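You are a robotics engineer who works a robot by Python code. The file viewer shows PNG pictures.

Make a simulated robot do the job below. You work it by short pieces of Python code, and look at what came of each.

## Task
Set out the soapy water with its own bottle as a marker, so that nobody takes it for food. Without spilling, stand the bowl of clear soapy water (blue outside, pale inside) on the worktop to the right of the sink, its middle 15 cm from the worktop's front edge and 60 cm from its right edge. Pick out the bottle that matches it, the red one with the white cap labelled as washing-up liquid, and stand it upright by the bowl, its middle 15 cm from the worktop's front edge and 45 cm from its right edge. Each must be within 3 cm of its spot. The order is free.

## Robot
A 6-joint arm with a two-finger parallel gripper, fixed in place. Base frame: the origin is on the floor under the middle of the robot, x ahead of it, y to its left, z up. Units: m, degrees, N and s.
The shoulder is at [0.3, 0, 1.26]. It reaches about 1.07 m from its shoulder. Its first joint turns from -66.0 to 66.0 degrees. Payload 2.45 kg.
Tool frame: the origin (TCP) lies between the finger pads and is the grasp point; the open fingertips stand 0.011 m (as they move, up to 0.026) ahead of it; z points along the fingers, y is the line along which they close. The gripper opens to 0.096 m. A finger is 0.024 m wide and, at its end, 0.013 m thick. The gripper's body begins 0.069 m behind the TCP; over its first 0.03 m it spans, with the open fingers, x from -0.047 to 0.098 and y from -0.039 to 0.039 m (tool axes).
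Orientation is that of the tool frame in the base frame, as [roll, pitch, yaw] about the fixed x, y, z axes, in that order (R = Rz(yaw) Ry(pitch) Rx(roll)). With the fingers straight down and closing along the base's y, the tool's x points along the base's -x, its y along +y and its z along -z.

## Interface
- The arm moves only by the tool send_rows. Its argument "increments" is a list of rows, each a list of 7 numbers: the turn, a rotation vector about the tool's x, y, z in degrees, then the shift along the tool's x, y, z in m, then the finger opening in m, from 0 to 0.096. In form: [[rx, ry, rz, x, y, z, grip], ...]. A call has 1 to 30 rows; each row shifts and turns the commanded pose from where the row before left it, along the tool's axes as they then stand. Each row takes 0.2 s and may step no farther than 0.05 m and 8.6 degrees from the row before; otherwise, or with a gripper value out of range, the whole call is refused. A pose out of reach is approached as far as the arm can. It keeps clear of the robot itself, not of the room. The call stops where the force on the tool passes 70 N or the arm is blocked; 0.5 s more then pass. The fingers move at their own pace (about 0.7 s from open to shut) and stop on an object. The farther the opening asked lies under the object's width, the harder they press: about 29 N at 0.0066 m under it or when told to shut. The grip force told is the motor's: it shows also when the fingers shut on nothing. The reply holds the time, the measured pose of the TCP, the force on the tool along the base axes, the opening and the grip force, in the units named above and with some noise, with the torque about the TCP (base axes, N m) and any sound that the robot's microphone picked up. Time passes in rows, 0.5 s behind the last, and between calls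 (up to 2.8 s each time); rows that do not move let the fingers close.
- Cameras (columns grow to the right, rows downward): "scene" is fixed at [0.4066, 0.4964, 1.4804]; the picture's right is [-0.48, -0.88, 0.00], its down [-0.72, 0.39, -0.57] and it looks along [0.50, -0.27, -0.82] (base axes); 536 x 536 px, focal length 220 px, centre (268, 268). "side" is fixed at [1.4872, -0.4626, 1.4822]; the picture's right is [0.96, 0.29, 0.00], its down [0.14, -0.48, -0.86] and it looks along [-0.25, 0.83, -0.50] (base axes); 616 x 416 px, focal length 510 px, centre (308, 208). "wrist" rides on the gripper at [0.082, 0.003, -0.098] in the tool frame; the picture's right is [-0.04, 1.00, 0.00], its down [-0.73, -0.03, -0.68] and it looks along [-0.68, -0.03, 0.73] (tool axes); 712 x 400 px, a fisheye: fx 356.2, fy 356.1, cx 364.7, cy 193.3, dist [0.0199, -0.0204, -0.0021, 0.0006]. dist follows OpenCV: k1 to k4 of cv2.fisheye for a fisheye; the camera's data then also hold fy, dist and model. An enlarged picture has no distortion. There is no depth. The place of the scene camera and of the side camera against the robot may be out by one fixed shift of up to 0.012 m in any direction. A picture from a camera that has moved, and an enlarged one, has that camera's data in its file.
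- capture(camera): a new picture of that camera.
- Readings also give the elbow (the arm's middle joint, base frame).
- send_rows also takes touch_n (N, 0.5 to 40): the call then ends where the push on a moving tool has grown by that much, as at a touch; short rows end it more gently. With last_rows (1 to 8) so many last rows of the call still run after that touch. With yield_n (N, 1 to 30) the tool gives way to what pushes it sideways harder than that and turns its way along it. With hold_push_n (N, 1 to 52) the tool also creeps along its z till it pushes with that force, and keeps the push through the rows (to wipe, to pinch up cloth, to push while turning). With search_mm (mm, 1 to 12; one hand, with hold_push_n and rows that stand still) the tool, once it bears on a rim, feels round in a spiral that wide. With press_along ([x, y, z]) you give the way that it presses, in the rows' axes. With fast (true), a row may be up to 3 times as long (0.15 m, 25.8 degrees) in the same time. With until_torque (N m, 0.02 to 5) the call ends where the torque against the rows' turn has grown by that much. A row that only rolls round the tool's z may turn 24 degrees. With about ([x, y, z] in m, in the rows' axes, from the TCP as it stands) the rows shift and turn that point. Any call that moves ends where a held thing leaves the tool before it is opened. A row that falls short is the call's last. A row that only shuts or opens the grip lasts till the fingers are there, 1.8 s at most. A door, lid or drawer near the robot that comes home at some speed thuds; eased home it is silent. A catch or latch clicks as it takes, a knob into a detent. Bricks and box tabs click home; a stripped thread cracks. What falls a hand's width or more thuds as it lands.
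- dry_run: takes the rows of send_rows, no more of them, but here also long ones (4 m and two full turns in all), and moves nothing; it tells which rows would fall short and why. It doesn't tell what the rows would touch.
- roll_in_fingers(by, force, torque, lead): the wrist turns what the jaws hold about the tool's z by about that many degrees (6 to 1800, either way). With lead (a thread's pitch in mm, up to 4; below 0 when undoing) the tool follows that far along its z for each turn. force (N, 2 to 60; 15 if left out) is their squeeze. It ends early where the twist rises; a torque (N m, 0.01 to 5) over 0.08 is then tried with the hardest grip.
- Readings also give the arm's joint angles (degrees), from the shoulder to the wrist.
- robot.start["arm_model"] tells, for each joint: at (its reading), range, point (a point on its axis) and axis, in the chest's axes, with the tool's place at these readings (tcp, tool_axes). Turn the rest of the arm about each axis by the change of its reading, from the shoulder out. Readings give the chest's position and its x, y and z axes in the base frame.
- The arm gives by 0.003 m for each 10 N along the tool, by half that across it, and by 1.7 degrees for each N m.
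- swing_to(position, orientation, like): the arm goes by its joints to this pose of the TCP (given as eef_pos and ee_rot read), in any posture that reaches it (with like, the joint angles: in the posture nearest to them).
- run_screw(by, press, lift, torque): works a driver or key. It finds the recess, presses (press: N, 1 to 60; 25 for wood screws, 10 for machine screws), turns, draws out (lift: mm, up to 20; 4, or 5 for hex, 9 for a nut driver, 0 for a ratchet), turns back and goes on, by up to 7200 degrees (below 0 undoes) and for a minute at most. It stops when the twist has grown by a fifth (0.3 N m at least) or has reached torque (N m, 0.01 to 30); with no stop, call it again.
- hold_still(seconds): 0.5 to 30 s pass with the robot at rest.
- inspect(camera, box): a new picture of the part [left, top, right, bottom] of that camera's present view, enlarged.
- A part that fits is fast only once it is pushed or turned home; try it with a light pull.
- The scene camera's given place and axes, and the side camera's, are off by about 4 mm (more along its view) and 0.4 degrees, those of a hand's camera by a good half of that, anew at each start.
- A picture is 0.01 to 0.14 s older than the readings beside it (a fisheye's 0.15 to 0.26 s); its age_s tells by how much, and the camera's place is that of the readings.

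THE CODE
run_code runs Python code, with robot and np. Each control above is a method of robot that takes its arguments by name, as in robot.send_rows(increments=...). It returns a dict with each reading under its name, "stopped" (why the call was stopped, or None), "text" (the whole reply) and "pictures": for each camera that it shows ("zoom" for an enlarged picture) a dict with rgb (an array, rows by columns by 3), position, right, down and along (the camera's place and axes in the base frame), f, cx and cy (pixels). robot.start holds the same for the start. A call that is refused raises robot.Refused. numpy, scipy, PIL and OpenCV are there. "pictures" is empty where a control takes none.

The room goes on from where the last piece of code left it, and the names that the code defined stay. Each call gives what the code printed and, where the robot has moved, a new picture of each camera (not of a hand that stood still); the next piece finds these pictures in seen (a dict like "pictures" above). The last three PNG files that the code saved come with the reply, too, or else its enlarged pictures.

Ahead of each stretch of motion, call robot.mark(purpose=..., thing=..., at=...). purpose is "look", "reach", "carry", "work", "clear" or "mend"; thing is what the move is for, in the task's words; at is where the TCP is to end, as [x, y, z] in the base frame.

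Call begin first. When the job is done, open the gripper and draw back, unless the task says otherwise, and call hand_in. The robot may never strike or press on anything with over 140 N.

Request:
begin()

```text
The code runs in /workdir/runs/start0.
t: 0.0
eef_pos: [1.0218, -0.0492, 0.8835]
ee_rot: [-180.0, -0.1, -179.9]
wrist_force: [0.7, -0.1, 0.1]
ft_torque: [-0.02, -0.01, 0.04]
gripper_width: 0.0962
grasp_force: 0.1
joint angles: [4.0, 45.6, 0.0, 69.5, 0.0, -115.0, -4.0]
elbow: [0.6454, -0.0225, 0.978]
chest position: [0.3025, -0.0003, 1.2597]
chest axes: [[1.0, 0.0, -0.0021], [0.0, 1.0, 0.0], [0.0021, 0.0, 1.0]]
at 0 s; pictures: scene, wrist, side
```

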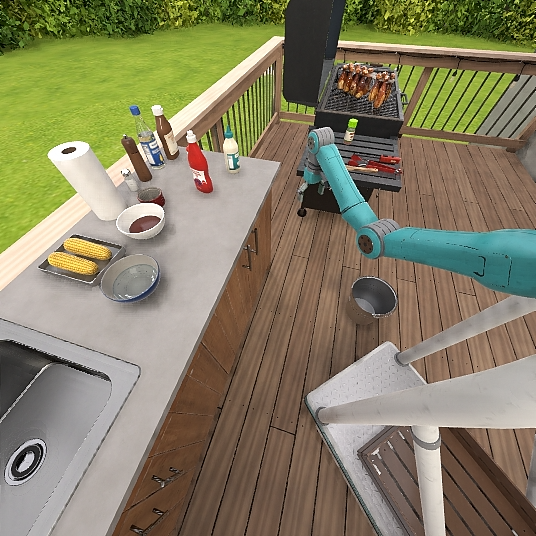

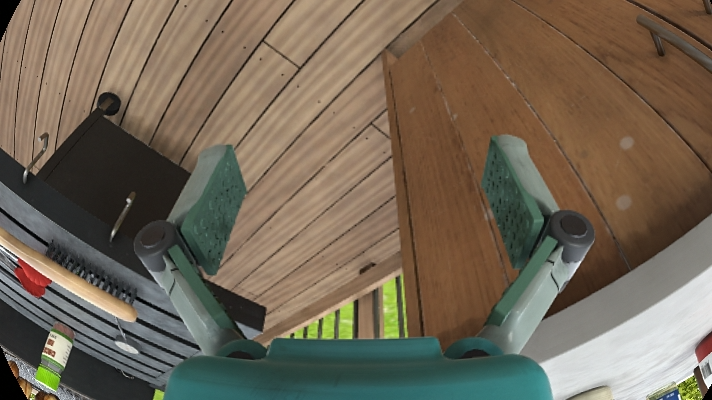

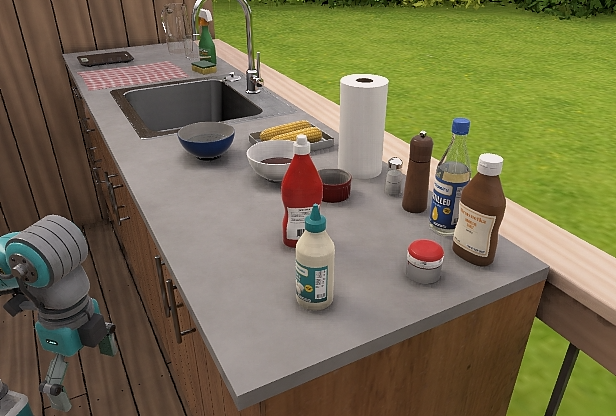

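```python
import json
print({k:(v if k!='pictures' else None) for k,v in robot.start.items()})
for k,p in robot.start['pictures'].items():
    print(k,{a:b for a,b in p.items() if a!='rgb'})
from PIL import Image
for k in ['scene','side']:
    im=Image.fromarray(robot.start['pictures'][k]['rgb']); im.resize((im.width*2,im.height*2),Image.LANCZOS).save(k+'.png')
```

```text
{'stopped': None, 'text': 't: 0.0\neef_pos: [1.0218, -0.0492, 0.8835]\nee_rot: [-180.0, -0.1, -179.9]\nwrist_force: [0.7, -0.1, 0.1]\nft_torque: [-0.02, -0.01, 0.04]\ngripper_width: 0.0962\ngrasp_force: 0.1\njoint angles: [4.0, 45.6, 0.0, 69.5, 0.0, -115.0, -4.0]\nelbow: [0.6454, -0.0225, 0.978]\nchest position: [0.3025, -0.0003, 1.2597]\nchest axes: [[1.0, 0.0, -0.0021], [0.0, 1.0, 0.0], [0.0021, 0.0, 1.0]]', 't': 0.0, 'eef_pos': [1.0218, -0.0492, 0.8835], 'ee_rot': [-180.0, -0.1, -179.9], 'wrist_force': [0.7, -0.1, 0.1], 'ft_torque': [-0.02, -0.01, 0.04], 'gripper_width': 0.0962, 'grasp_force': 0.1, 'joint angles': [4.0, 45.6, 0.0, 69.5, 0.0, -115.0, -4.0], 'elbow': [0.6454, -0.0225, 0.978], 'chest position': [0.3025, -0.0003, 1.2597], 'chest axes': [[1.0, 0.0, -0.0021], [0.0, 1.0, 0.0], [0.0021, 0.0, 1.0]], 'pictures': None, 'arm_model': {'at': [3.97, 45.57, 0.0, 69.47, 0.0, -114.99, -3.97], 'range': [[-64.0, 64.0], [-84.0, 124.0], [0.0, 0.0], [2.0, 147.0], [-164.0, 164.0], [-115.0, 115.0], [-172.0, 172.0]], 'point': [[-0.0028, 0.0, 0.101], [-0.0026, 0.0, 0.001], [0.0927, -0.0066, -0.0923], [0.3438, -0.0241, -0.2806], [0.4753, -0.0332, -0.2641], [0.7177, -0.05, -0.1499], [0.7179, -0.05, -0.2199]], 'axis': [[0.0021, 0.0, -1.0], [-0.0693, -0.9976, -0.0002], [0.0, 0.0, 0.0], [-0.0693, -0.9976, -0.0002], [0.9029, -0.0628, 0.4252], [-0.0693, -0.9976, -0.0002], [0.0031, 0.0, -1.0]], 'slides': [False, False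, False, False, False, False, False], 'tcp': [0.7184, -0.05, -0.3715], 'tool_axes': [[-1.0, 0.0, -0.0031], [0.0, 1.0, 0.0], [0.0031, 0.0, -1.0]]}}
scene {'position': array([0.4066, 0.4964, 1.4804]), 'right': array([-0.4753, -0.8798,  0.    ]), 'down': array([-0.7236,  0.391 , -0.5688]), 'along': array([ 0.5004, -0.2704, -0.8225]), 'f': 219.7, 'cx': 268.0, 'cy': 268.0, 'age_s': 0.09}
wrist {'position': array([ 0.9408, -0.0456,  0.9821]), 'right': array([ 4.030e-02,  9.992e-01, -7.000e-04]), 'down': array([ 0.7347, -0.0292,  0.6778]), 'along': array([ 0.6771, -0.0279, -0.7353]), 'f': 356.2, 'cx': 364.7, 'cy': 193.3, 'fy': 356.1, 'dist': array([ 0.0199, -0.0204, -0.0021,  0.0006]), 'model': 'fisheye', 'age_s': 0.246}
side {'position': array([ 1.4872, -0.4626,  1.4822]), 'right': array([0.9581, 0.2865, 0.    ]), 'down': array([ 0.1441, -0.4818, -0.8643]), 'along': array([-0.2477,  0.8281, -0.5029]), 'f': 510.2, 'cx': 308.0, 'cy': 208.0, 'age_s': 0.051}
at 0 s; pictures: scene.png, side.png
```

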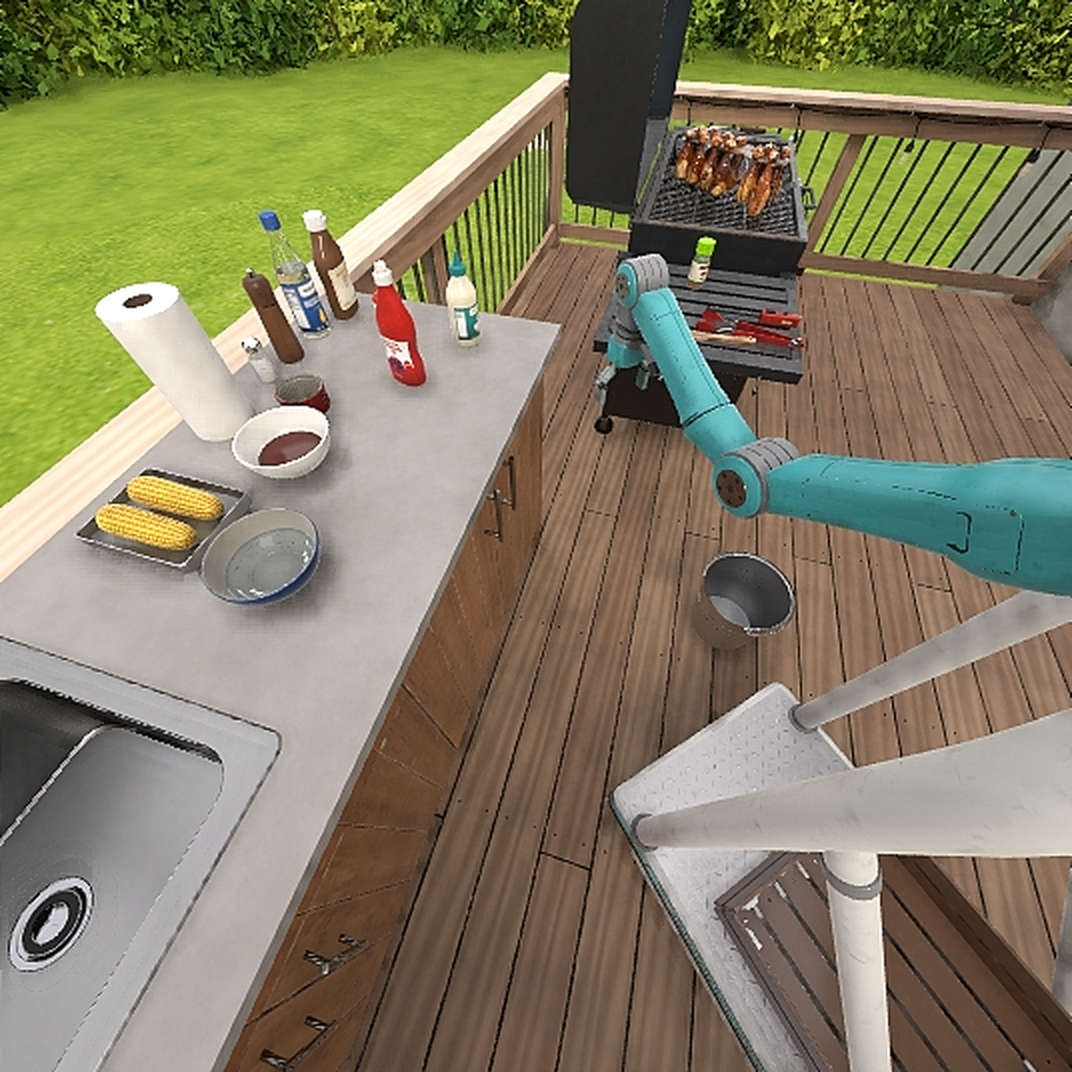

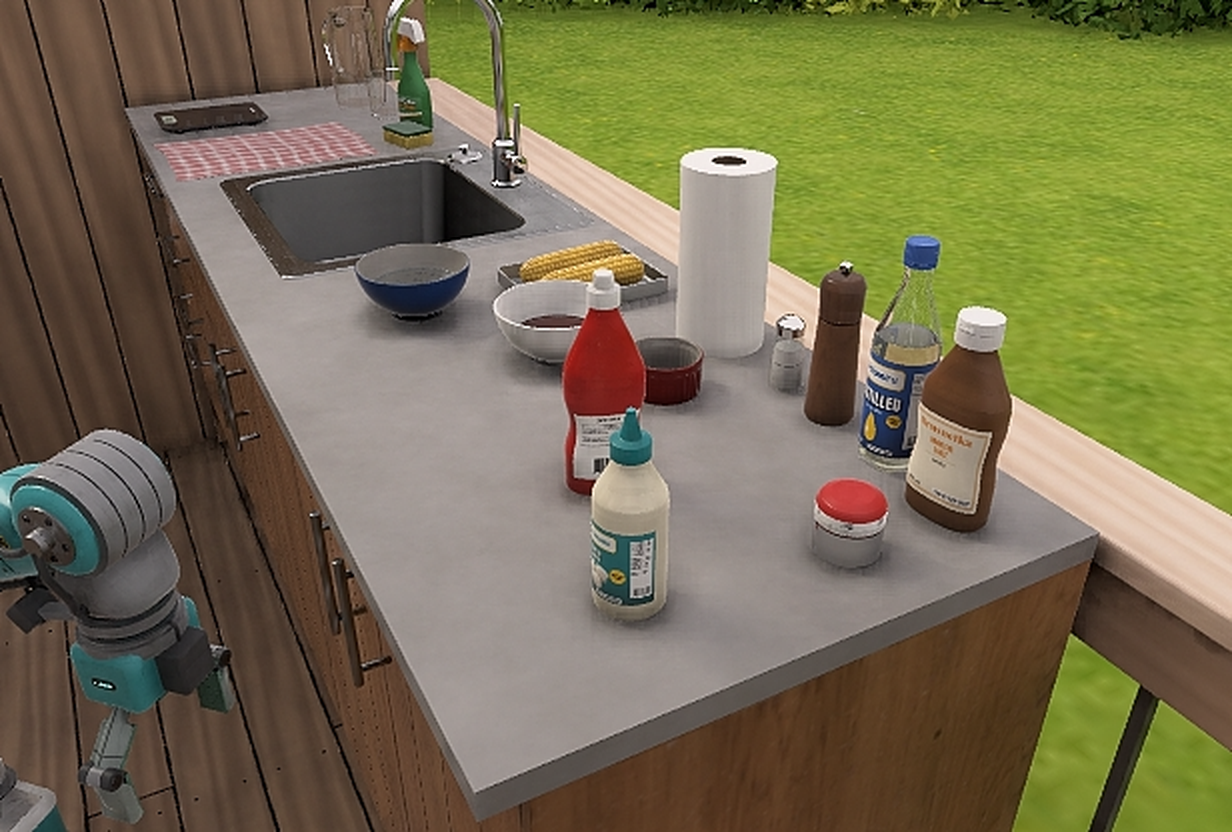

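```python
Z={}
def zoom(name,cam,box):
    r=robot.inspect(camera=cam,box=box)
    p=r['pictures']['zoom']; Z[name]=p
    print(name,p['rgb'].shape,{a:b for a,b in p.items() if a!='rgb'})
    Image.fromarray(p['rgb']).save(name+'.png')
    return p
zoom('sc_bottle','scene',[165,115,255,205])
zoom('si_bottle','side',[240,125,370,255])
zoom('sc_bowl','scene',[85,230,175,320]);
```

```text
sc_bottle (536, 536, 3) {'position': array([0.4066, 0.4964, 1.4804]), 'right': array([-0.4753, -0.8798,  0.    ]), 'down': array([-0.7236,  0.391 , -0.5688]), 'along': array([ 0.5004, -0.2704, -0.8225]), 'f': 1308.3, 'cx': 613.4, 'cy': 911.2, 'age_s': 0.09}
si_bottle (416, 616, 3) {'position': array([ 1.4872, -0.4626,  1.4822]), 'right': array([0.9581, 0.2865, 0.    ]), 'down': array([ 0.1441, -0.4818, -0.8643]), 'along': array([-0.2477,  0.8281, -0.5029]), 'f': 1632.7, 'cx': 317.6, 'cy': 265.6, 'age_s': 0.051}
sc_bowl (536, 536, 3) {'position': array([0.4066, 0.4964, 1.4804]), 'right': array([-0.4753, -0.8798,  0.    ]), 'down': array([-0.7236,  0.391 , -0.5688]), 'along': array([ 0.5004, -0.2704, -0.8225]), 'f': 1308.3, 'cx': 1089.9, 'cy': 226.3, 'age_s': 0.09}
at 0 s; pictures: sc_bottle.png, si_bottle.png, sc_bowl.png
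```

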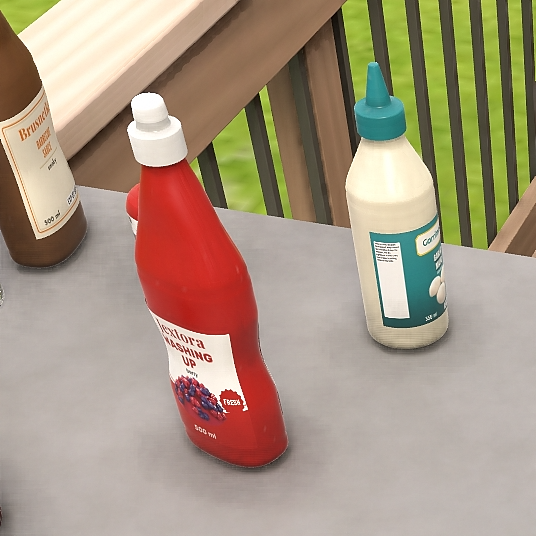

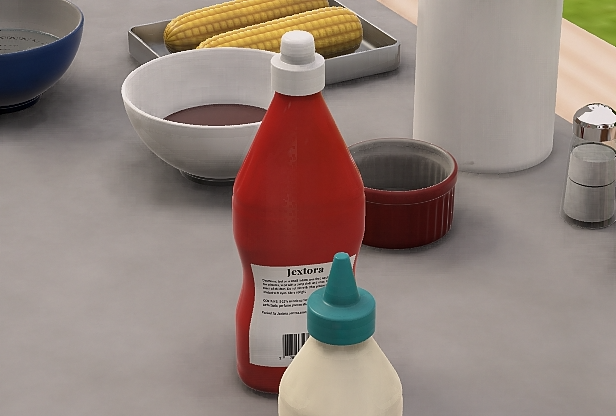

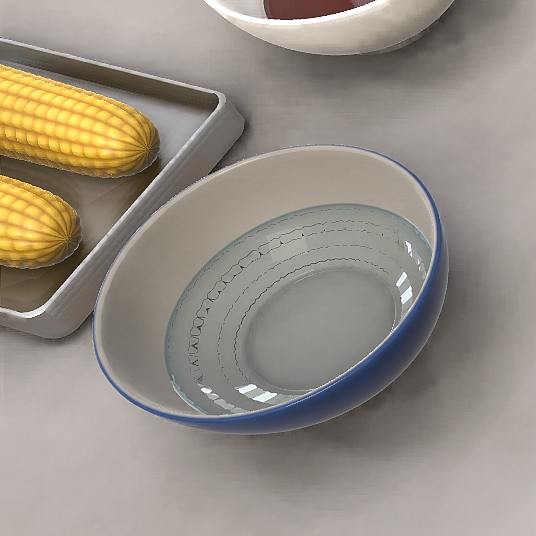

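```python
zoom('si_bowl','side',[155,95,260,185])
zoom('si_corner','side',[190,326,290,416])
zoom('sc_corner','scene',[225,120,315,210]);
```

```text
si_bowl (416, 616, 3) {'position': array([ 1.4872, -0.4626,  1.4822]), 'right': array([0.9581, 0.2865, 0.    ]), 'down': array([ 0.1441, -0.4818, -0.8643]), 'along': array([-0.2477,  0.8281, -0.5029]), 'f': 2358.3, 'cx': 772.5, 'cy': 522.3, 'age_s': 0.051}
si_corner (416, 616, 3) {'position': array([ 1.4872, -0.4626,  1.4822]), 'right': array([0.9581, 0.2865, 0.    ]), 'down': array([ 0.1441, -0.4818, -0.8643]), 'along': array([-0.2477,  0.8281, -0.5029]), 'f': 2358.3, 'cx': 622.3, 'cy': -545.4, 'age_s': 0.051}
sc_corner (536, 536, 3) {'position': array([0.4066, 0.4964, 1.4804]), 'right': array([-0.4753, -0.8798,  0.    ]), 'down': array([-0.7236,  0.391 , -0.5688]), 'along': array([ 0.5004, -0.2704, -0.8225]), 'f': 1308.3, 'cx': 256.1, 'cy': 881.4, 'age_s': 0.09}
at 0 s; pictures: si_bowl.png, si_corner.png, sc_corner.png
```

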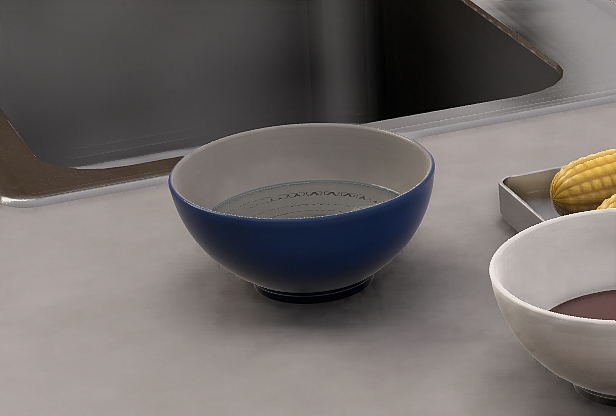

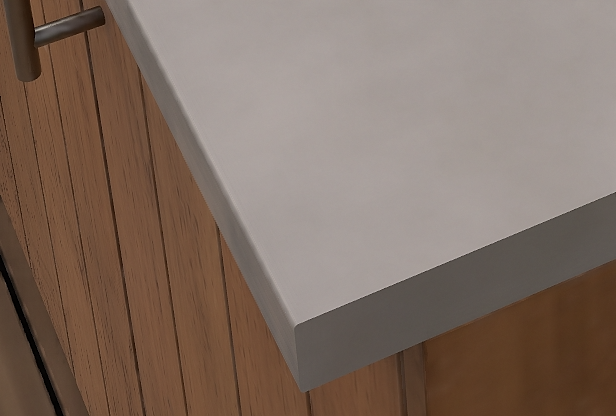

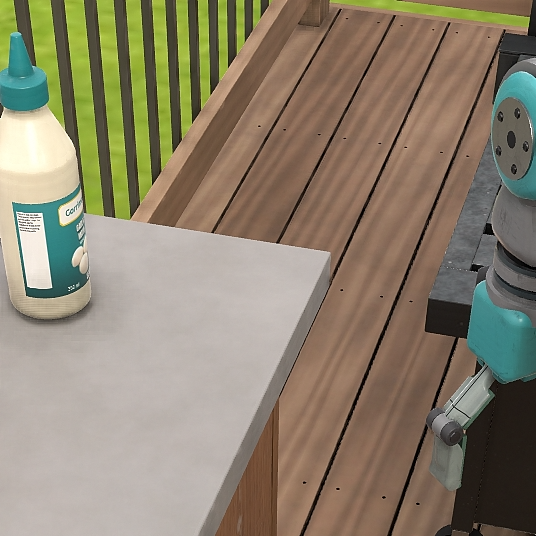

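```python
P=robot.start['pictures']
def ray(p,u,v):
    if p.get('model')=='fisheye':
        import cv2
        K=np.array([[p['f'],0,p['cx']],[0,p['fy'],p['cy']],[0,0,1]])
        x,y=cv2.fisheye.undistortPoints(np.array([[[u,v]]],float),K,np.array(p['dist']))[0,0]
    else:
        x=(u-p['cx'])/p['f']; y=(v-p['cy'])/p['f']
    d=np.array(p['along'])+x*np.array(p['right'])+y*np.array(p['down'])
    return np.array(p['position']),d/np.linalg.norm(d)
def tri(*rs):
    A=np.zeros((3,3));b=np.zeros(3)
    for o,d in rs:
        M=np.eye(3)-np.outer(d,d);A+=M;b+=M@o
    X=np.linalg.solve(A,b)
    return X,[np.linalg.norm(np.cross(X-o,d)) for o,d in rs]
def onz(p,u,v,z):
    o,d=ray(p,u,v);return o+d*(z-o[2])/d[2]
def proj(p,X):
    X=np.atleast_2d(X)-np.array(p['position'])
    c=np.stack([X@p['right'],X@p['down'],X@p['along']],1)
    if p.get('model')=='fisheye':
        r=np.hypot(c[:,0],c[:,1]);th=np.arctan2(r,c[:,2]);k=p['dist']
        td=th*(1+k[0]*th**2+k[1]*th**4+k[2]*th**6+k[3]*th**8)
        return np.stack([p['cx']+p['f']*td*c[:,0]/r,p['cy']+p['fy']*td*c[:,1]/r],1)
    return np.stack([p['cx']+p['f']*c[:,0]/c[:,2],p['cy']+p['f']*c[:,1]/c[:,2]],1)
np.set_printoptions(precision=4,suppress=True)
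print('corner',tri(ray(Z['si_corner'],297,324),ray(Z['sc_corner'],329,252)))
print('bottle top',tri(ray(Z['si_bottle'],297,36),ray(Z['sc_bottle'],147,99)))
print('mayo top',tri(ray(Z['si_bottle'],341,254),ray(Z['sc_bottle'],373,64)))
print('paper top',tri(ray(P['side'],729/2,160/2),ray(P['scene'],138/2,301/2)))
print('bbq top',tri(ray(P['side'],983/2,315/2),ray(P['scene'],313/2,213/2)))
print('vinegar top',tri(ray(P['side'],923/2,240/2),ray(P['scene'],267/2,213/2)))
print('sink corner',tri(ray(P['side'],281/2,278/2),ray(P['scene'],281/2,735/2)))
```

```text
corner (array([ 1.2604, -0.0336,  0.9085]), [np.float64(0.0025647955969840606), np.float64(0.0025647955969838074)])
bottle top (array([1.232 , 0.3495, 1.1346]), [np.float64(0.00047427099356056173), np.float64(0.0004742709935609295)])
mayo top (array([1.3039, 0.189 , 1.0947]), [np.float64(0.00011122991657862463), np.float64(0.0001112299165782557)])
paper top (array([1.275 , 0.7058, 1.1401]), [np.float64(0.001236002424032937), np.float64(0.0012360024240329975)])
bbq top (array([1.5594, 0.396 , 1.1152]), [np.float64(0.0008827075902454653), np.float64(0.0008827075902453466)])
vinegar top (array([1.5018, 0.4808, 1.1466]), [np.float64(0.0009018978672361412), np.float64(0.0009018978672359483)])
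sink corner (array([0.6371, 0.7104, 0.9185]), [np.float64(0.003588543215181662), np.float64(0.003588543215182191)])
at 0 s; pictures: none, as the robot has not moved
```

```python
zoom('si_c2','side',[480,225,580,315])
zoom('sc_front','scene',[90,340,210,460]);
zoom('si_front','side',[50,40,190,190]);
for z in (0.90,0.91,0.92):
    print(z)
    for nm,p,pts in [('side',P['side'],[(474/2,792/2),(1099/2,533/2),(125/2,108/2),(436/2,78/2)]),('scene',P['scene'],[(560/2,324/2),(213/2,1071/2)])]:
        print(nm,[onz(p,u,v,z)[:2] for u,v in pts])
```

```text
si_c2 (416, 616, 3) {'position': array([ 1.4872, -0.4626,  1.4822]), 'right': array([0.9581, 0.2865, 0.    ]), 'down': array([ 0.1441, -0.4818, -0.8643]), 'along': array([-0.2477,  0.8281, -0.5029]), 'f': 2358.3, 'cx': -718.1, 'cy': -78.6, 'age_s': 0.051}
sc_front (536, 536, 3) {'position': array([0.4066, 0.4964, 1.4804]), 'right': array([-0.4753, -0.8798,  0.    ]), 'down': array([-0.7236,  0.391 , -0.5688]), 'along': array([ 0.5004, -0.2704, -0.8225]), 'f': 981.2, 'cx': 795.1, 'cy': -321.6, 'age_s': 0.09}
si_front (416, 616, 3) {'position': array([ 1.4872, -0.4626,  1.4822]), 'right': array([0.9581, 0.2865, 0.    ]), 'down': array([ 0.1441, -0.4818, -0.8643]), 'along': array([-0.2477,  0.8281, -0.5029]), 'f': 1415.0, 'cx': 829.4, 'cy': 465.9, 'age_s': 0.051}
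0.9
side [array([ 1.2548, -0.0297]), array([1.7022, 0.416 ]), array([-0.3223,  1.5477]), array([0.2389, 2.0563])]
scene [array([ 1.2787, -0.0406]), array([0.3946, 0.8229])]
0.91
side [array([ 1.2588, -0.0372]), array([1.6985, 0.4009]), array([-0.2913,  1.5132]), array([0.2603, 2.013 ])]
scene [array([ 1.2637, -0.0314]), array([0.3948, 0.8173])]
0.92
side [array([ 1.2627, -0.0446]), array([1.6948, 0.3858]), array([-0.2602,  1.4786]), array([0.2817, 1.9698])]
scene [array([ 1.2487, -0.0221]), array([0.395 , 0.8117])]
at 0 s; pictures: si_c2.png, sc_front.png, si_front.png
```

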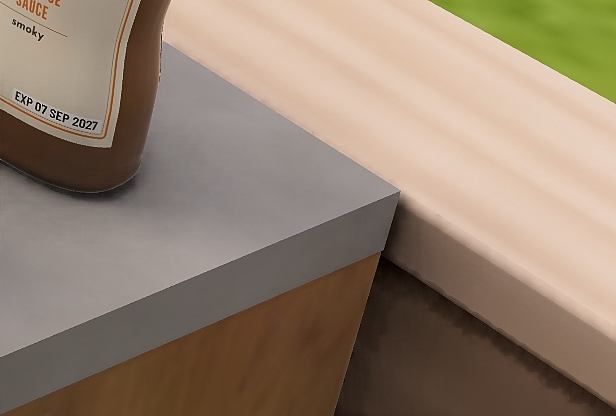

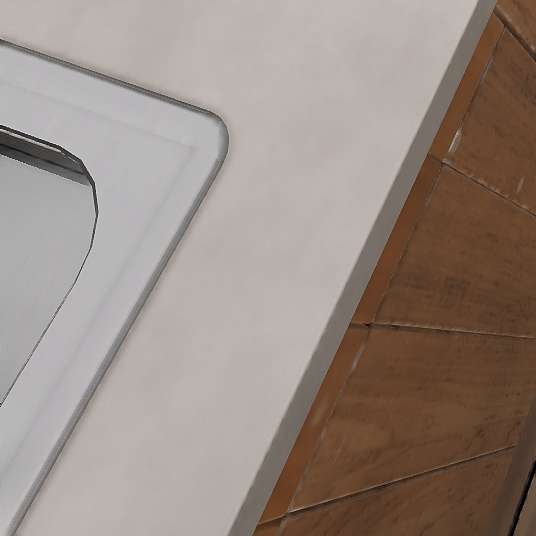

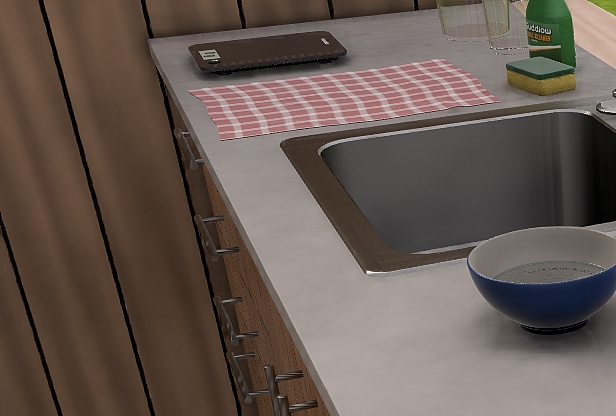

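```python
from scipy.optimize import least_squares
import cv2
a=np.array([-1,1,0])/2**.5; n=np.array([1,1,0])/2**.5
C=np.array([1.2605,-0.034,0.91])
def wt(X): return np.array([(X-C)@a,(X-C)@n,X[2]])
for z in (0.905,0.91,0.915):
  print(z,'front scene',[wt(onz(Z['sc_front'],u,v,z))[:2] for u,v in [(476,0),(350,268),(228,535)]],[wt(onz(Z['sc_corner'],u,v,z))[:2] for u,v in [(328,252),(199,535),(90,214)]])
  print('   side',[wt(onz(Z['si_corner'],u,v,z))[:2] for u,v in [(297,324),(126,0),(615,192)]],wt(onz(Z['si_c2'],400,191,z))[:2],[wt(onz(Z['si_front'],u,v,z))[:2] for u,v in [(149,39),(339,415)]])
def fitcircle(obs,x0):
    def res(x):
        r=[]
        for p,pts in obs:
            for u,v in pts:
                X=onz(p,u,v,x[2]); r.append(np.hypot(X[0]-x[0],X[1]-x[1])-x[3])
        return r
    s=least_squares(res,x0);return s.x,np.abs(s.fun).max()
rim_sc=[(93,325),(110,267),(160,209),(230,166),(320,145),(380,154),(425,187),(442,240),(430,290),(390,342),(330,386),(260,412),(190,420),(130,400),(102,367)]
rim_si=[(168,181),(185,155),(240,133),(315,123),(380,129),(420,146),(435,165),(420,187),(370,208),(290,219),(220,213),(182,198)]
print('rim',fitcircle([(Z['sc_bowl'],rim_sc),(Z['si_bowl'],rim_si)],[0.9,0.65,0.97,0.07]))
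for z in (0.97,0.975,0.98,0.985):
  for p,pts in [(Z['sc_bowl'],rim_sc),(Z['si_bowl'],rim_si)]:
    Q=np.array([onz(p,u,v,z)[:2] for u,v in pts]); s=least_squares(lambda x:np.hypot(*(Q-x[:2]).T)-x[2],[.9,.65,.07]);print(z,s.x,np.abs(s.fun).max())
```

```text
0.905 front scene [array([ 0.8684, -0.0022]), array([ 1.0077, -0.0034]), array([ 1.1133, -0.0058])] [array([-0.0065,  0.0052]), array([ 0.3441, -0.0003]), array([-0.0056,  0.2082])]
   side [array([ 0.0025, -0.0016]), array([ 0.1594, -0.0032]), array([0.0023, 0.1058])] [0.0018 0.625 ] [array([ 2.2125, -0.0015]), array([ 0.6881, -0.0033])]
0.91 front scene [array([ 0.8693, -0.0042]), array([ 1.0074, -0.0054]), array([ 1.1122, -0.0077])] [array([0.002 , 0.0031]), array([ 0.3496, -0.0023]), array([0.003 , 0.2044])]
   side [array([-0.0015, -0.0028]), array([ 0.154 , -0.0044]), array([-0.0017,  0.1037])] [-0.0022  0.6183] [array([ 2.1894, -0.0027]), array([ 0.6781, -0.0045])]
0.915 front scene [array([ 0.8703, -0.0062]), array([ 1.0072, -0.0073]), array([ 1.111 , -0.0097])] [array([0.0106, 0.0011]), array([ 0.3551, -0.0043]), array([0.0115, 0.2006])]
   side [array([-0.0056, -0.004 ]), array([ 0.1486, -0.0056]), array([-0.0057,  0.1015])] [-0.0062  0.6117] [array([ 2.1662, -0.0039]), array([ 0.6681, -0.0057])]
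rim (array([0.8665, 0.672 , 0.9792, 0.0741]), np.float64(0.002369599233808334))
0.97 [0.8742 0.6744 0.0755] 0.001278228708436982
0.97 [0.8559 0.6938 0.0753] 0.0017377801202945603
0.975 [0.8696 0.6727 0.0748] 0.001265706852396964
0.975 [0.8621 0.6825 0.0745] 0.0017208161855642723
0.98 [0.8651 0.6709 0.074 ] 0.0012531849868842038
0.98 [0.8682 0.6712 0.0738] 0.001703851654557123
0.985 [0.8605 0.6692 0.0733] 0.0012406631083115155
0.985 [0.8744 0.6599 0.0731] 0.0016868882970022397
at 0 s; pictures: none, as the robot has not moved
```

```python
B=np.array([0.8665,0.672])
water=[(166,350),(175,305),(215,253),(280,216),(340,204),(395,213),(430,243),(175,390),(200,412)]
for z in (0.94,0.945,0.95,0.955,0.96):
    Q=np.array([onz(Z['sc_bowl'],u,v,z)[:2] for u,v in water]); s=least_squares(lambda x:np.hypot(*(Q-x[:2]).T)-x[2],[.9,.65,.07]);print(z,s.x,np.abs(s.fun).max())
def circ(c,z,r,r2=None,ang=0):
    t=np.linspace(0,2*np.pi,100); r2=r if r2 is None else r2
    ca,sa=np.cos(np.radians(ang)),np.sin(np.radians(ang))
    x=r*np.cos(t);y=r2*np.sin(t)
    return np.stack([c[0]+ca*x-sa*y,c[1]+sa*x+ca*y,np.full(100,z)],1)
def draw(p,curves,name,s=2):
    im=cv2.resize(p['rgb'],None,fx=s,fy=s,interpolation=cv2.INTER_CUBIC)
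    for c in curves:
        q=((proj(p,c)+0.5)*s-0.5).round().astype(np.int32)
        cv2.polylines(im,[q],False,(0,255,0),1,cv2.LINE_AA)
    Image.fromarray(im).save(name)
draw(Z['si_bowl'],[circ(B,.9792,.074),circ(B,.91,.032),circ(B,.918,.034),circ(B,.93,.052),circ(B,.95,.066)],'o1.png')
T=np.array([1.232,0.3495])
cs=[circ(T,.91,.04,.022,20),circ(T,1.035,.041,.022,20),circ(T,1.10,.015),circ(T,1.12,.015)]
zoom('si_bottle2','side',[250,125,360,265]);
draw(Z['si_bottle2'],cs,'o2.png');draw(Z['sc_bottle'],cs,'o3.png')
```

```text
0.94 [0.8732 0.6745 0.0623] 0.0009294283835033987
0.945 [0.8689 0.6729 0.0617] 0.0009208292803772333
0.95 [0.8646 0.6712 0.0611] 0.0009122300119872306
0.955 [0.8603 0.6696 0.0606] 0.0009036305735153904
0.96 [0.856 0.668 0.06 ] 0.0008950312653491152
si_bottle2 (416, 616, 3) {'position': array([ 1.4872, -0.4626,  1.4822]), 'right': array([0.9581, 0.2865, 0.    ]), 'down': array([ 0.1441, -0.4818, -0.8643]), 'along': array([-0.2477,  0.8281, -0.5029]), 'f': 1516.1, 'cx': 316.9, 'cy': 246.6, 'age_s': 0.051}
at 0 s; pictures: si_bottle2.png, o2.png, o3.png
```

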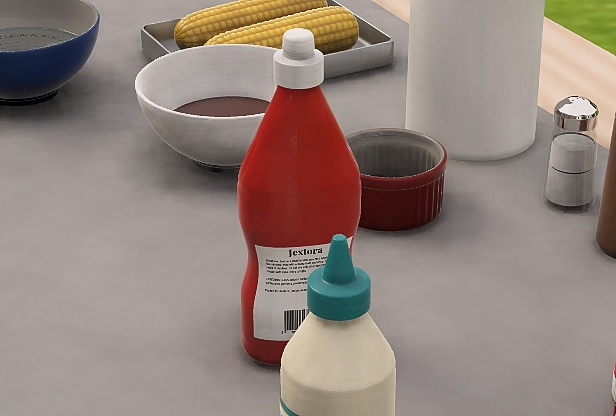

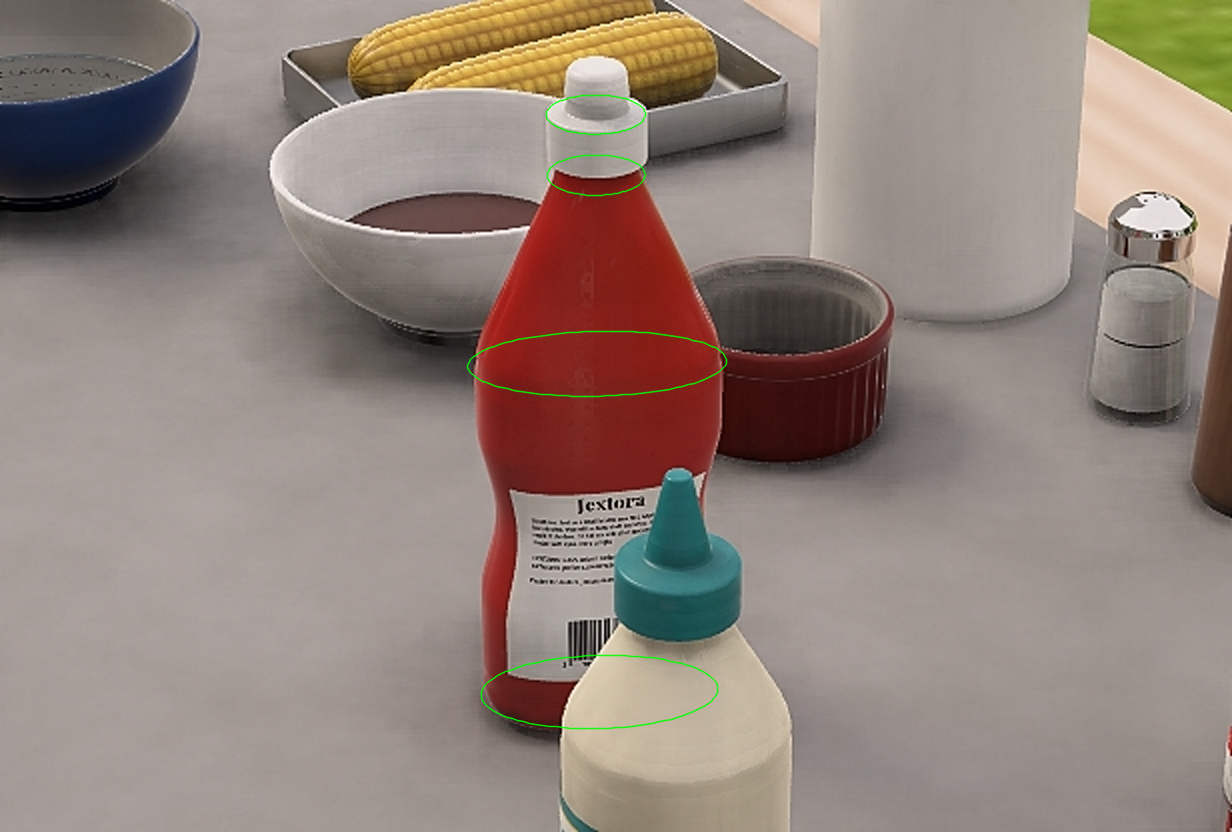

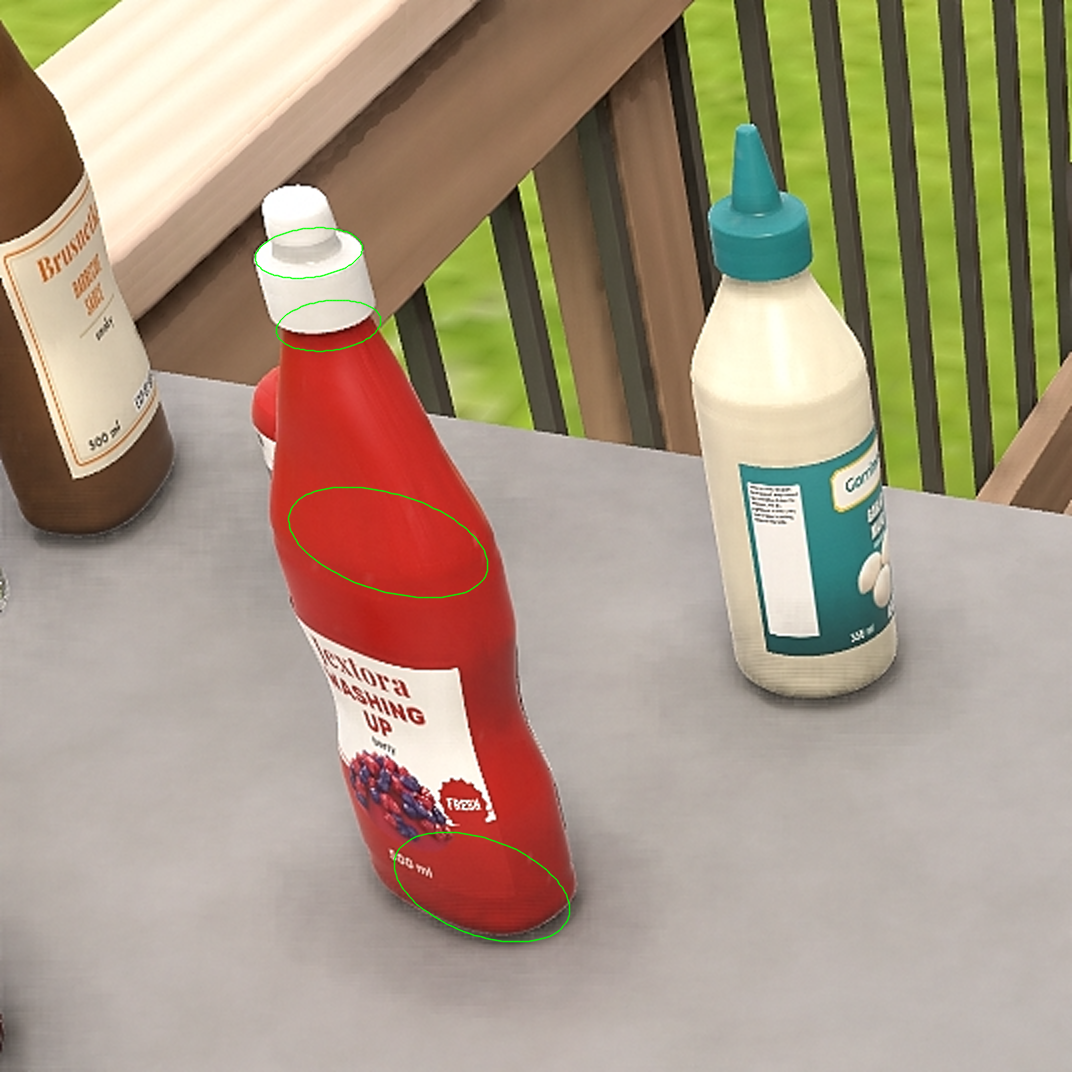

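```python
for z in (0.99,1.0):
    A1,A2=onz(Z['si_bottle2'],255,244.5,z),onz(Z['si_bottle2'],352.5,236.5,z)
    B1,B2=onz(Z['sc_bottle'],229,334,z),onz(Z['sc_bottle'],148,308,z)
    print(z,A1,A2,np.degrees(np.arctan2(*(A2-A1)[1::-1])),B1,B2,np.degrees(np.arctan2(*(B2-B1)[1::-1])))
from scipy.spatial.transform import Rotation as Rot, Slerp
M=robot.start['arm_model']
ch=np.array(robot.start['chest position']); cA=np.array(robot.start['chest axes']).T
def fk(q,full=False):
    Tm=np.eye(4); pts=[]
    for i in range(7):
        p=np.array(M['point'][i]);ax=np.array(M['axis'][i])
        pts.append(ch+cA@(Tm[:3,:3]@p+Tm[:3,3]))
        if np.linalg.norm(ax)==0: continue
        R=Rot.from_rotvec(ax/np.linalg.norm(ax)*np.radians(q[i]-M['at'][i])).as_matrix()
        S=np.eye(4);S[:3,:3]=R;S[:3,3]=p-R@p
        Tm=Tm@S
    pos=ch+cA@(Tm[:3,:3]@np.array(M['tcp'])+Tm[:3,3]); R=cA@Tm[:3,:3]@np.array(M['tool_axes']).T
    return (pos,R,np.array(pts)) if full else (pos,R)
print(fk(M['at'],True))
rng=np.array(M['range']); idx=[0,1,3,4,5,6]
def ik(pos,R,q0):
    def res(x):
        q=np.zeros(7);q[idx]=x;p,Rr=fk(q)
        return np.r_[p-pos,0.2*Rot.from_matrix(Rr.T@R).as_rotvec()]
    s=least_squares(res,np.clip(np.array(q0,float)[idx],rng[idx,0]+1e-3,rng[idx,1]-1e-3),bounds=(rng[idx,0],rng[idx,1]))
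    q=np.zeros(7);q[idx]=s.x;return q,np.linalg.norm(s.fun)
print('white bowl',fitcircle([(Z['si_bottle2'],[(135,80),(160,56),(220,44),(270,48),(150,103),(200,116),(260,114)]),(P['scene'],[(232/2,448/2),(250/2,418/2),(290/2,405/2),(322/2,413/2),(329/2,432/2),(300/2,461/2),(260/2,468/2)])],[1.05,.6,.97,.07]))
Image.open('o1.png').save('o1b.png')
```

```text
0.99 [1.2056 0.339  0.99  ] [1.2633 0.3671 0.99  ] 25.989007246518305 [1.2297 0.3382 0.99  ] [1.2846 0.3759 0.99  ] 34.44174448728116
1.0 [1.2113 0.3227 1.    ] [1.2678 0.3502 1.    ] 25.989007246518316 [1.2129 0.3414 1.    ] [1.2667 0.3783 1.    ] 34.44174448728126
(array([ 1.0201, -0.0503,  0.8867]), array([[-1.   ,  0.   ,  0.001],
       [ 0.   ,  1.   ,  0.   ],
       [-0.001,  0.   , -1.   ]]), array([[ 0.2999, -0.0003,  1.3607],
       [ 0.2999, -0.0003,  1.2607],
       [ 0.395 , -0.0069,  1.1672],
       [ 0.6457, -0.0244,  0.9784],
       [ 0.7772, -0.0335,  0.9946],
       [ 1.0199, -0.0503,  1.1083],
       [ 1.0199, -0.0503,  1.0383]]))
white bowl (array([1.0905, 0.605 , 0.9791, 0.075 ]), np.float64(0.0030331900386665056))
at 0 s; pictures: o1b.png
```

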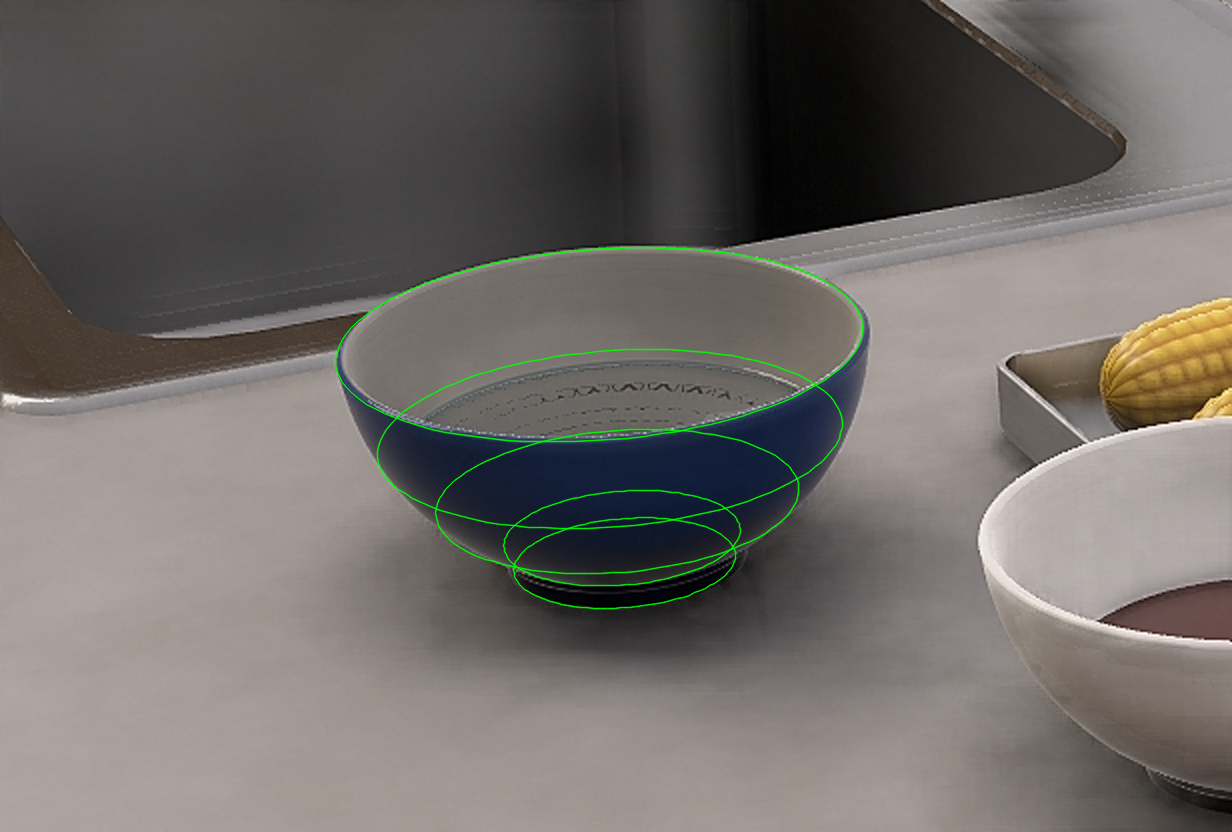

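```python
from scipy.interpolate import BSpline
def Rside(psi,pitch):
    ps,pt=np.radians([psi,pitch])
    z=np.array([np.cos(pt)*np.cos(ps),np.cos(pt)*np.sin(ps),-np.sin(pt)]);y=np.array([-np.sin(ps),np.cos(ps),0])
    return np.stack([np.cross(y,z),y,z],1)
def Rrim(psi,tilt):
    ps=np.radians(psi); z=Rside(psi,90-tilt)[:,2]; x=np.array([-np.sin(ps),np.cos(ps),0])
    return np.stack([x,np.cross(z,x),z],1)
def hd(psi): return np.array([np.cos(np.radians(psi)),np.sin(np.radians(psi)),0])
UP=np.array([0,0,1.])
def pose(r): return np.array(r['eef_pos']),Rot.from_euler('xyz',r['ee_rot'],degrees=True).as_matrix()
cmd={}; cmd['p'],cmd['R']=pose(robot.start); cmd['g']=0.096
def ease(t,kind='cos'):
    return 0.5-0.5*np.cos(np.pi*t) if kind=='cos' else (10*t**3-15*t**4+6*t**5 if kind=='mj' else t)
def path(ctrl,R1,N,g=None,kind='cos',rspan=(0,1),gspan=(0,1)):
    c=np.array([cmd['p']]+list(ctrl));k=min(3,len(c)-1)
    kn=np.r_[np.zeros(k),np.linspace(0,1,len(c)-k+1),np.ones(k)]
    pts=BSpline(kn,c,k)(np.linspace(0,1,600)); L=np.r_[0,np.cumsum(np.linalg.norm(np.diff(pts,axis=0),axis=1))]
    sl=Slerp([0,1],Rot.from_matrix([cmd['R'],R1])); g=cmd['g'] if g is None else g
    out=[]
    for s in ease(np.arange(1,N+1)/N,kind):
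        p=np.array([np.interp(s*L[-1],L,pts[:,i]) for i in range(3)])
        u=float(np.clip((s-rspan[0])/(rspan[1]-rspan[0]),0,1)); w=float(np.clip((s-gspan[0])/(gspan[1]-gspan[0]),0,1))
        if rspan!=(0,1): u=0.5*u+0.5*ease(u)
        out.append((p,sl(u).as_matrix(),cmd['g']+(g-cmd['g'])*w))
    return out
def torows(ps):
    p0,R0=cmd['p'],cmd['R'];rows=[]
    for p,R,g in ps:
        rows.append([float(v) for v in np.r_[Rot.from_matrix(R0.T@R).as_rotvec(degrees=True),R0.T@(p-p0),g]]);p0,R0=p,R
    return rows
def check(ps,q0,every=2):
    rows=np.array(torows(ps));print('max turn',np.linalg.norm(rows[:,:3],axis=1).max(),'max step',np.linalg.norm(rows[:,3:6],axis=1).max())
    q=q0
    for i,(p,R,g) in enumerate(ps):
        q,e=ik(p,R,q)
        if i%every==0 or i==len(ps)-1: print(i,wt(p).round(3),'cam',wt(p+R@[.1,0,-.085]).round(3),q.round(0),round(e,4),round(g,3))
    print(robot.dry_run(increments=rows.tolist())['text'])
def go(ps,**kw):
    global last
    last=robot.send_rows(increments=torows(ps),**kw)
    cmd['p'],cmd['R'],cmd['g']=ps[-1]
    print(last['text']); p,R=pose(last)
    print('stopped',last['stopped'],'err',p-cmd['p'],Rot.from_matrix(R@cmd['R'].T).as_rotvec(degrees=True))
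    return last
C=np.array([1.2605,-0.034,0.91])-0.003*n
bowl_t=C+0.60*a+0.15*n; bot_t=C+0.45*a+0.15*n; print(bowl_t,bot_t)
Rb=Rside(27,30); G=np.array([1.232,0.3495,1.018])
for nm,p,R in [('bottle',G,Rb),('bot_t',np.r_[bot_t[:2],1.018],Rb),('bowl',np.r_[B,.976]-.073*hd(48),Rrim(48,15)),('bowl up',np.r_[B,1.08]-.1*hd(48),Rrim(48,15)),('bowl_t',np.r_[bowl_t[:2],.976]-.073*hd(48),Rrim(48,15))]:
    print(nm,ik(p,R,M['at']))
pre=G-0.125*hd(27)+0.04*UP
ps=path([cmd['p']+[0,0.03,0.16],pre-0.07*hd(50)+0.02*UP,pre],Rb,16)
check(ps,M['at'])
```

```text
[0.9402 0.4942 0.91  ] [1.0462 0.3881 0.91  ]
bottle (array([-19.0442,  61.4714,   0.    ,  40.9187,  10.1083, -43.0852,
       -11.4167]), np.float64(1.3021059533954297e-11))
bot_t (array([-27.6447,  37.601 ,   0.    ,  87.8814,  -0.6127, -65.4924,
         0.5757]), np.float64(1.1872975874887814e-12))
bowl (array([ -50.2092,   54.0668,    0.    ,   65.2244,   -0.5929, -104.3081,
         91.9869]), np.float64(6.033895004024663e-09))
bowl up (array([ -50.2964,   57.8261,    0.    ,   73.7569,   -0.6812, -115.    ,
         91.9129]), np.float64(0.008075936432407295))
bowl_t (array([ -35.7218,   45.4271,    0.    ,   82.8826,    3.4404, -113.6072,
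         79.5064]), np.float64(9.02836838279165e-10))
max turn 6.372463127254967 max step 0.04227766151217649
0 [ 0.159 -0.176  0.888] cam [ 0.229 -0.248  0.972] [   4.   46.    0.   70.    0. -115.   -4.] 0.0 0.096
2 [ 0.165 -0.168  0.918] cam [ 0.237 -0.248  0.994] [   3.   45.    0.   75.    2. -115.   -5.] 0.0025 0.096
4 [ 0.185 -0.141  0.967] cam [ 0.256 -0.233  1.027] [   2.   45.    0.   83.    5. -115.   -5.] 0.0001 0.096
6 [ 0.219 -0.088  1.013] cam [ 0.288 -0.194  1.05 ] [  -2.   45.    0.   89.    7. -110.   -4.] 0.0 0.096
8 [ 0.26  -0.021  1.045] cam [ 0.322 -0.136  1.055] [  -8.   44.    0.   92.    8. -100.   -4.] 0.0 0.096
10 [0.297 0.046 1.06 ] cam [ 0.35  -0.073  1.045] [-13.  44.   0.  91.   8. -88.  -4.] 0.0 0.096
12 [0.321 0.1   1.063] cam [ 0.365 -0.019  1.03 ] [-16.  44.   0.  87.   8. -76.  -6.] 0.0 0.096
14 [0.329 0.131 1.059] cam [0.368 0.013 1.016] [-17.  44.   0.  83.   9. -68.  -8.] 0.0 0.096
15 [0.33  0.135 1.058] cam [0.368 0.018 1.014] [-18.  44.   0.  82.   9. -67.  -8.] 0.0 0.096
would fall short: row 4 (row 4: joint 5 at its end (1 is at the shoulder); short by 0.029 m and 4.0 degrees; another posture of the arm reaches the last pose)
at 0 s; pictures: scene, wrist, side
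```

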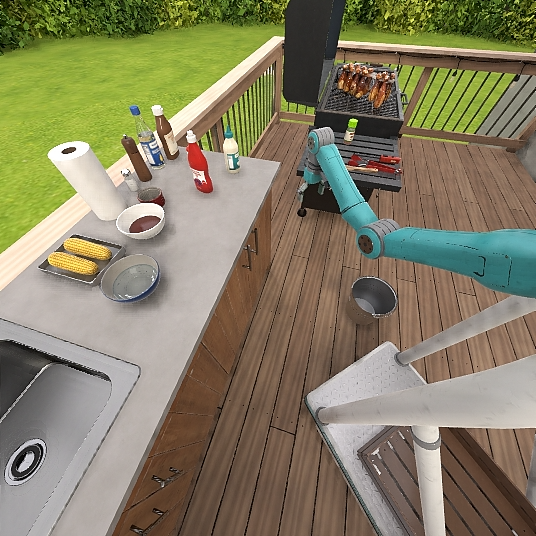

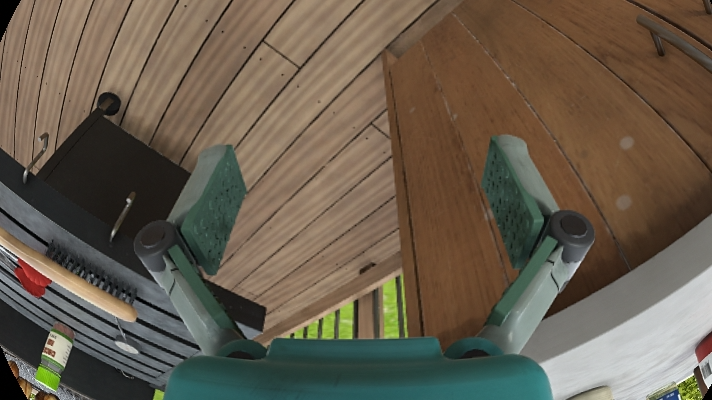

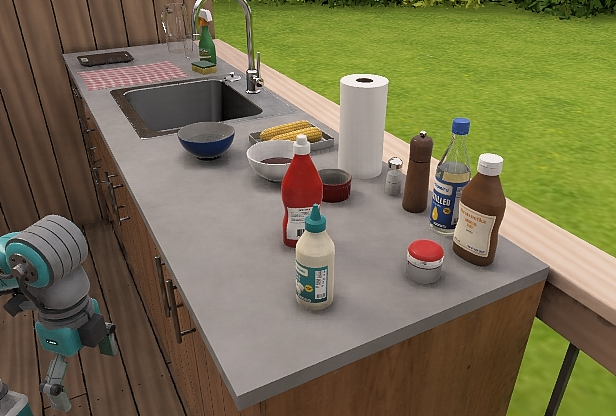

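```python
def Rrim2(psi,tilt,lean):
    return Rrim(psi,tilt)@Rot.from_euler('y',lean,degrees=True).as_matrix()
for psi in (-30,-15,0,15,30,45,60,75,90,105,120):
  for lean in (0,):
    R=Rrim2(psi,16,lean)
    if psi<40: R=R@Rot.from_euler('z',180,degrees=True).as_matrix()
    o=[]
    for c,z in [(B,.976),(B,1.04),(bowl_t[:2],.976),(bowl_t[:2],1.03)]:
        q,e=ik(np.r_[c,z]-.073*hd(psi),R,M['at']);o.append((int(q[0]),int(q[3]),int(q[5]),int(q[6]),round(float(e),3)))
    print(psi,lean,o)
def path(ctrl,R1,N,g=None,kind='cos',rf=lambda s:s,gspan=(0,1)):
    c=np.array([cmd['p']]+list(ctrl));k=min(3,len(c)-1)
    kn=np.r_[np.zeros(k),np.linspace(0,1,len(c)-k+1),np.ones(k)]
    pts=BSpline(kn,c,k)(np.linspace(0,1,600)); L=np.r_[0,np.cumsum(np.linalg.norm(np.diff(pts,axis=0),axis=1))]
    sl=Slerp([0,1],Rot.from_matrix([cmd['R'],R1])); g=cmd['g'] if g is None else g
    out=[]
    for s in ease(np.arange(1,N+1)/N,kind):
        p=np.array([np.interp(s*L[-1],L,pts[:,i]) for i in range(3)])
        w=float(np.clip((s-gspan[0])/(gspan[1]-gspan[0]),0,1))
        out.append((p,sl(float(np.clip(rf(s),0,1))).as_matrix(),cmd['g']+(g-cmd['g'])*w))
    return out
ps=path([cmd['p']+[0.02,0.03,0.15],pre-0.07*hd(55)+0.02*UP,pre],Rb,16,rf=lambda s:1-(1-s)**1.35)
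check(ps,M['at'])
```

```text
-30 0 [(-58, 11, -87, -1, 0.017), (-58, 11, -91, -2, 0.015), (-46, 59, -111, -19, 0.0), (-47, 59, -114, -21, 0.004)]
-15 0 [(-58, 28, -95, -18, 0.0), (-58, 31, -100, -20, 0.0), (-46, 69, -112, -35, 0.0), (-46, 70, -114, -37, 0.009)]
0 0 [(-57, 47, -100, -36, 0.0), (-57, 48, -106, -37, 0.0), (-44, 76, -112, -51, 0.0), (-44, 77, -114, -52, 0.011)]
15 0 [(-55, 57, -102, -52, 0.0), (-55, 58, -107, -53, 0.0), (-41, 81, -112, -66, 0.0), (-42, 83, -114, -67, 0.012)]
30 0 [(-53, 63, -103, -68, 0.0), (-53, 64, -108, -69, 0.0), (-39, 83, -112, -82, 0.0), (-39, 85, -114, -82, 0.012)]
45 0 [(-50, 66, -103, 95, 0.0), (-50, 67, -109, 94, 0.0), (-36, 83, -112, 82, 0.0), (-36, 85, -114, 82, 0.012)]
60 0 [(-48, 65, -103, 79, 0.0), (-48, 66, -109, 79, 0.0), (-33, 81, -112, 67, 0.0), (-33, 83, -114, 68, 0.012)]
75 0 [(-45, 61, -103, 63, 0.0), (-45, 62, -108, 64, 0.0), (-31, 76, -112, 51, 0.0), (-30, 78, -114, 53, 0.011)]
90 0 [(-43, 54, -102, 47, 0.0), (-43, 55, -107, 48, 0.0), (-29, 69, -112, 36, 0.0), (-29, 70, -114, 37, 0.009)]
105 0 [(-42, 42, -99, 30, 0.0), (-42, 43, -104, 31, 0.0), (-28, 59, -111, 20, 0.0), (-28, 60, -114, 21, 0.004)]
120 0 [(-41, 11, -87, 11, 0.001), (-41, 16, -94, 13, 0.0), (-28, 46, -109, 3, 0.0), (-28, 47, -113, 5, 0.0)]
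max turn 7.09168802601282 max step 0.04178960107570802
0 [ 0.158 -0.176  0.887] cam [ 0.229 -0.248  0.971] [   4.   46.    0.   70.    0. -115.   -4.] 0.0 0.096
2 [ 0.162 -0.165  0.917] cam [ 0.234 -0.247  0.99 ] [   4.   45.    0.   76.    2. -114.   -5.] 0.0 0.096
4 [ 0.179 -0.134  0.965] cam [ 0.25  -0.232  1.016] [   2.   44.    0.   84.    6. -111.   -6.] 0.0 0.096
6 [ 0.212 -0.081  1.01 ] cam [ 0.278 -0.192  1.033] [  -2.   43.    0.   91.    9. -104.   -6.] 0.0 0.096
8 [ 0.253 -0.016  1.041] cam [ 0.31  -0.134  1.036] [ -7.  42.   0.  93.  11. -93.  -7.] 0.0 0.096
10 [0.292 0.049 1.058] cam [ 0.339 -0.07   1.031] [-12.  41.   0.  92.  10. -82.  -8.] 0.0 0.096
12 [0.318 0.101 1.062] cam [ 0.359 -0.017  1.023] [-16.  42.   0.  87.  10. -72.  -8.] 0.0 0.096
14 [0.329 0.131 1.059] cam [0.367 0.014 1.015] [-17.  44.   0.  83.   9. -67.  -8.] 0.0 0.096
15 [0.33  0.135 1.058] cam [0.368 0.018 1.014] [-18.  44.   0.  82.   9. -67.  -8.] 0.0 0.096
every row is in reach
at 0 s; pictures: scene, wrist, side
```

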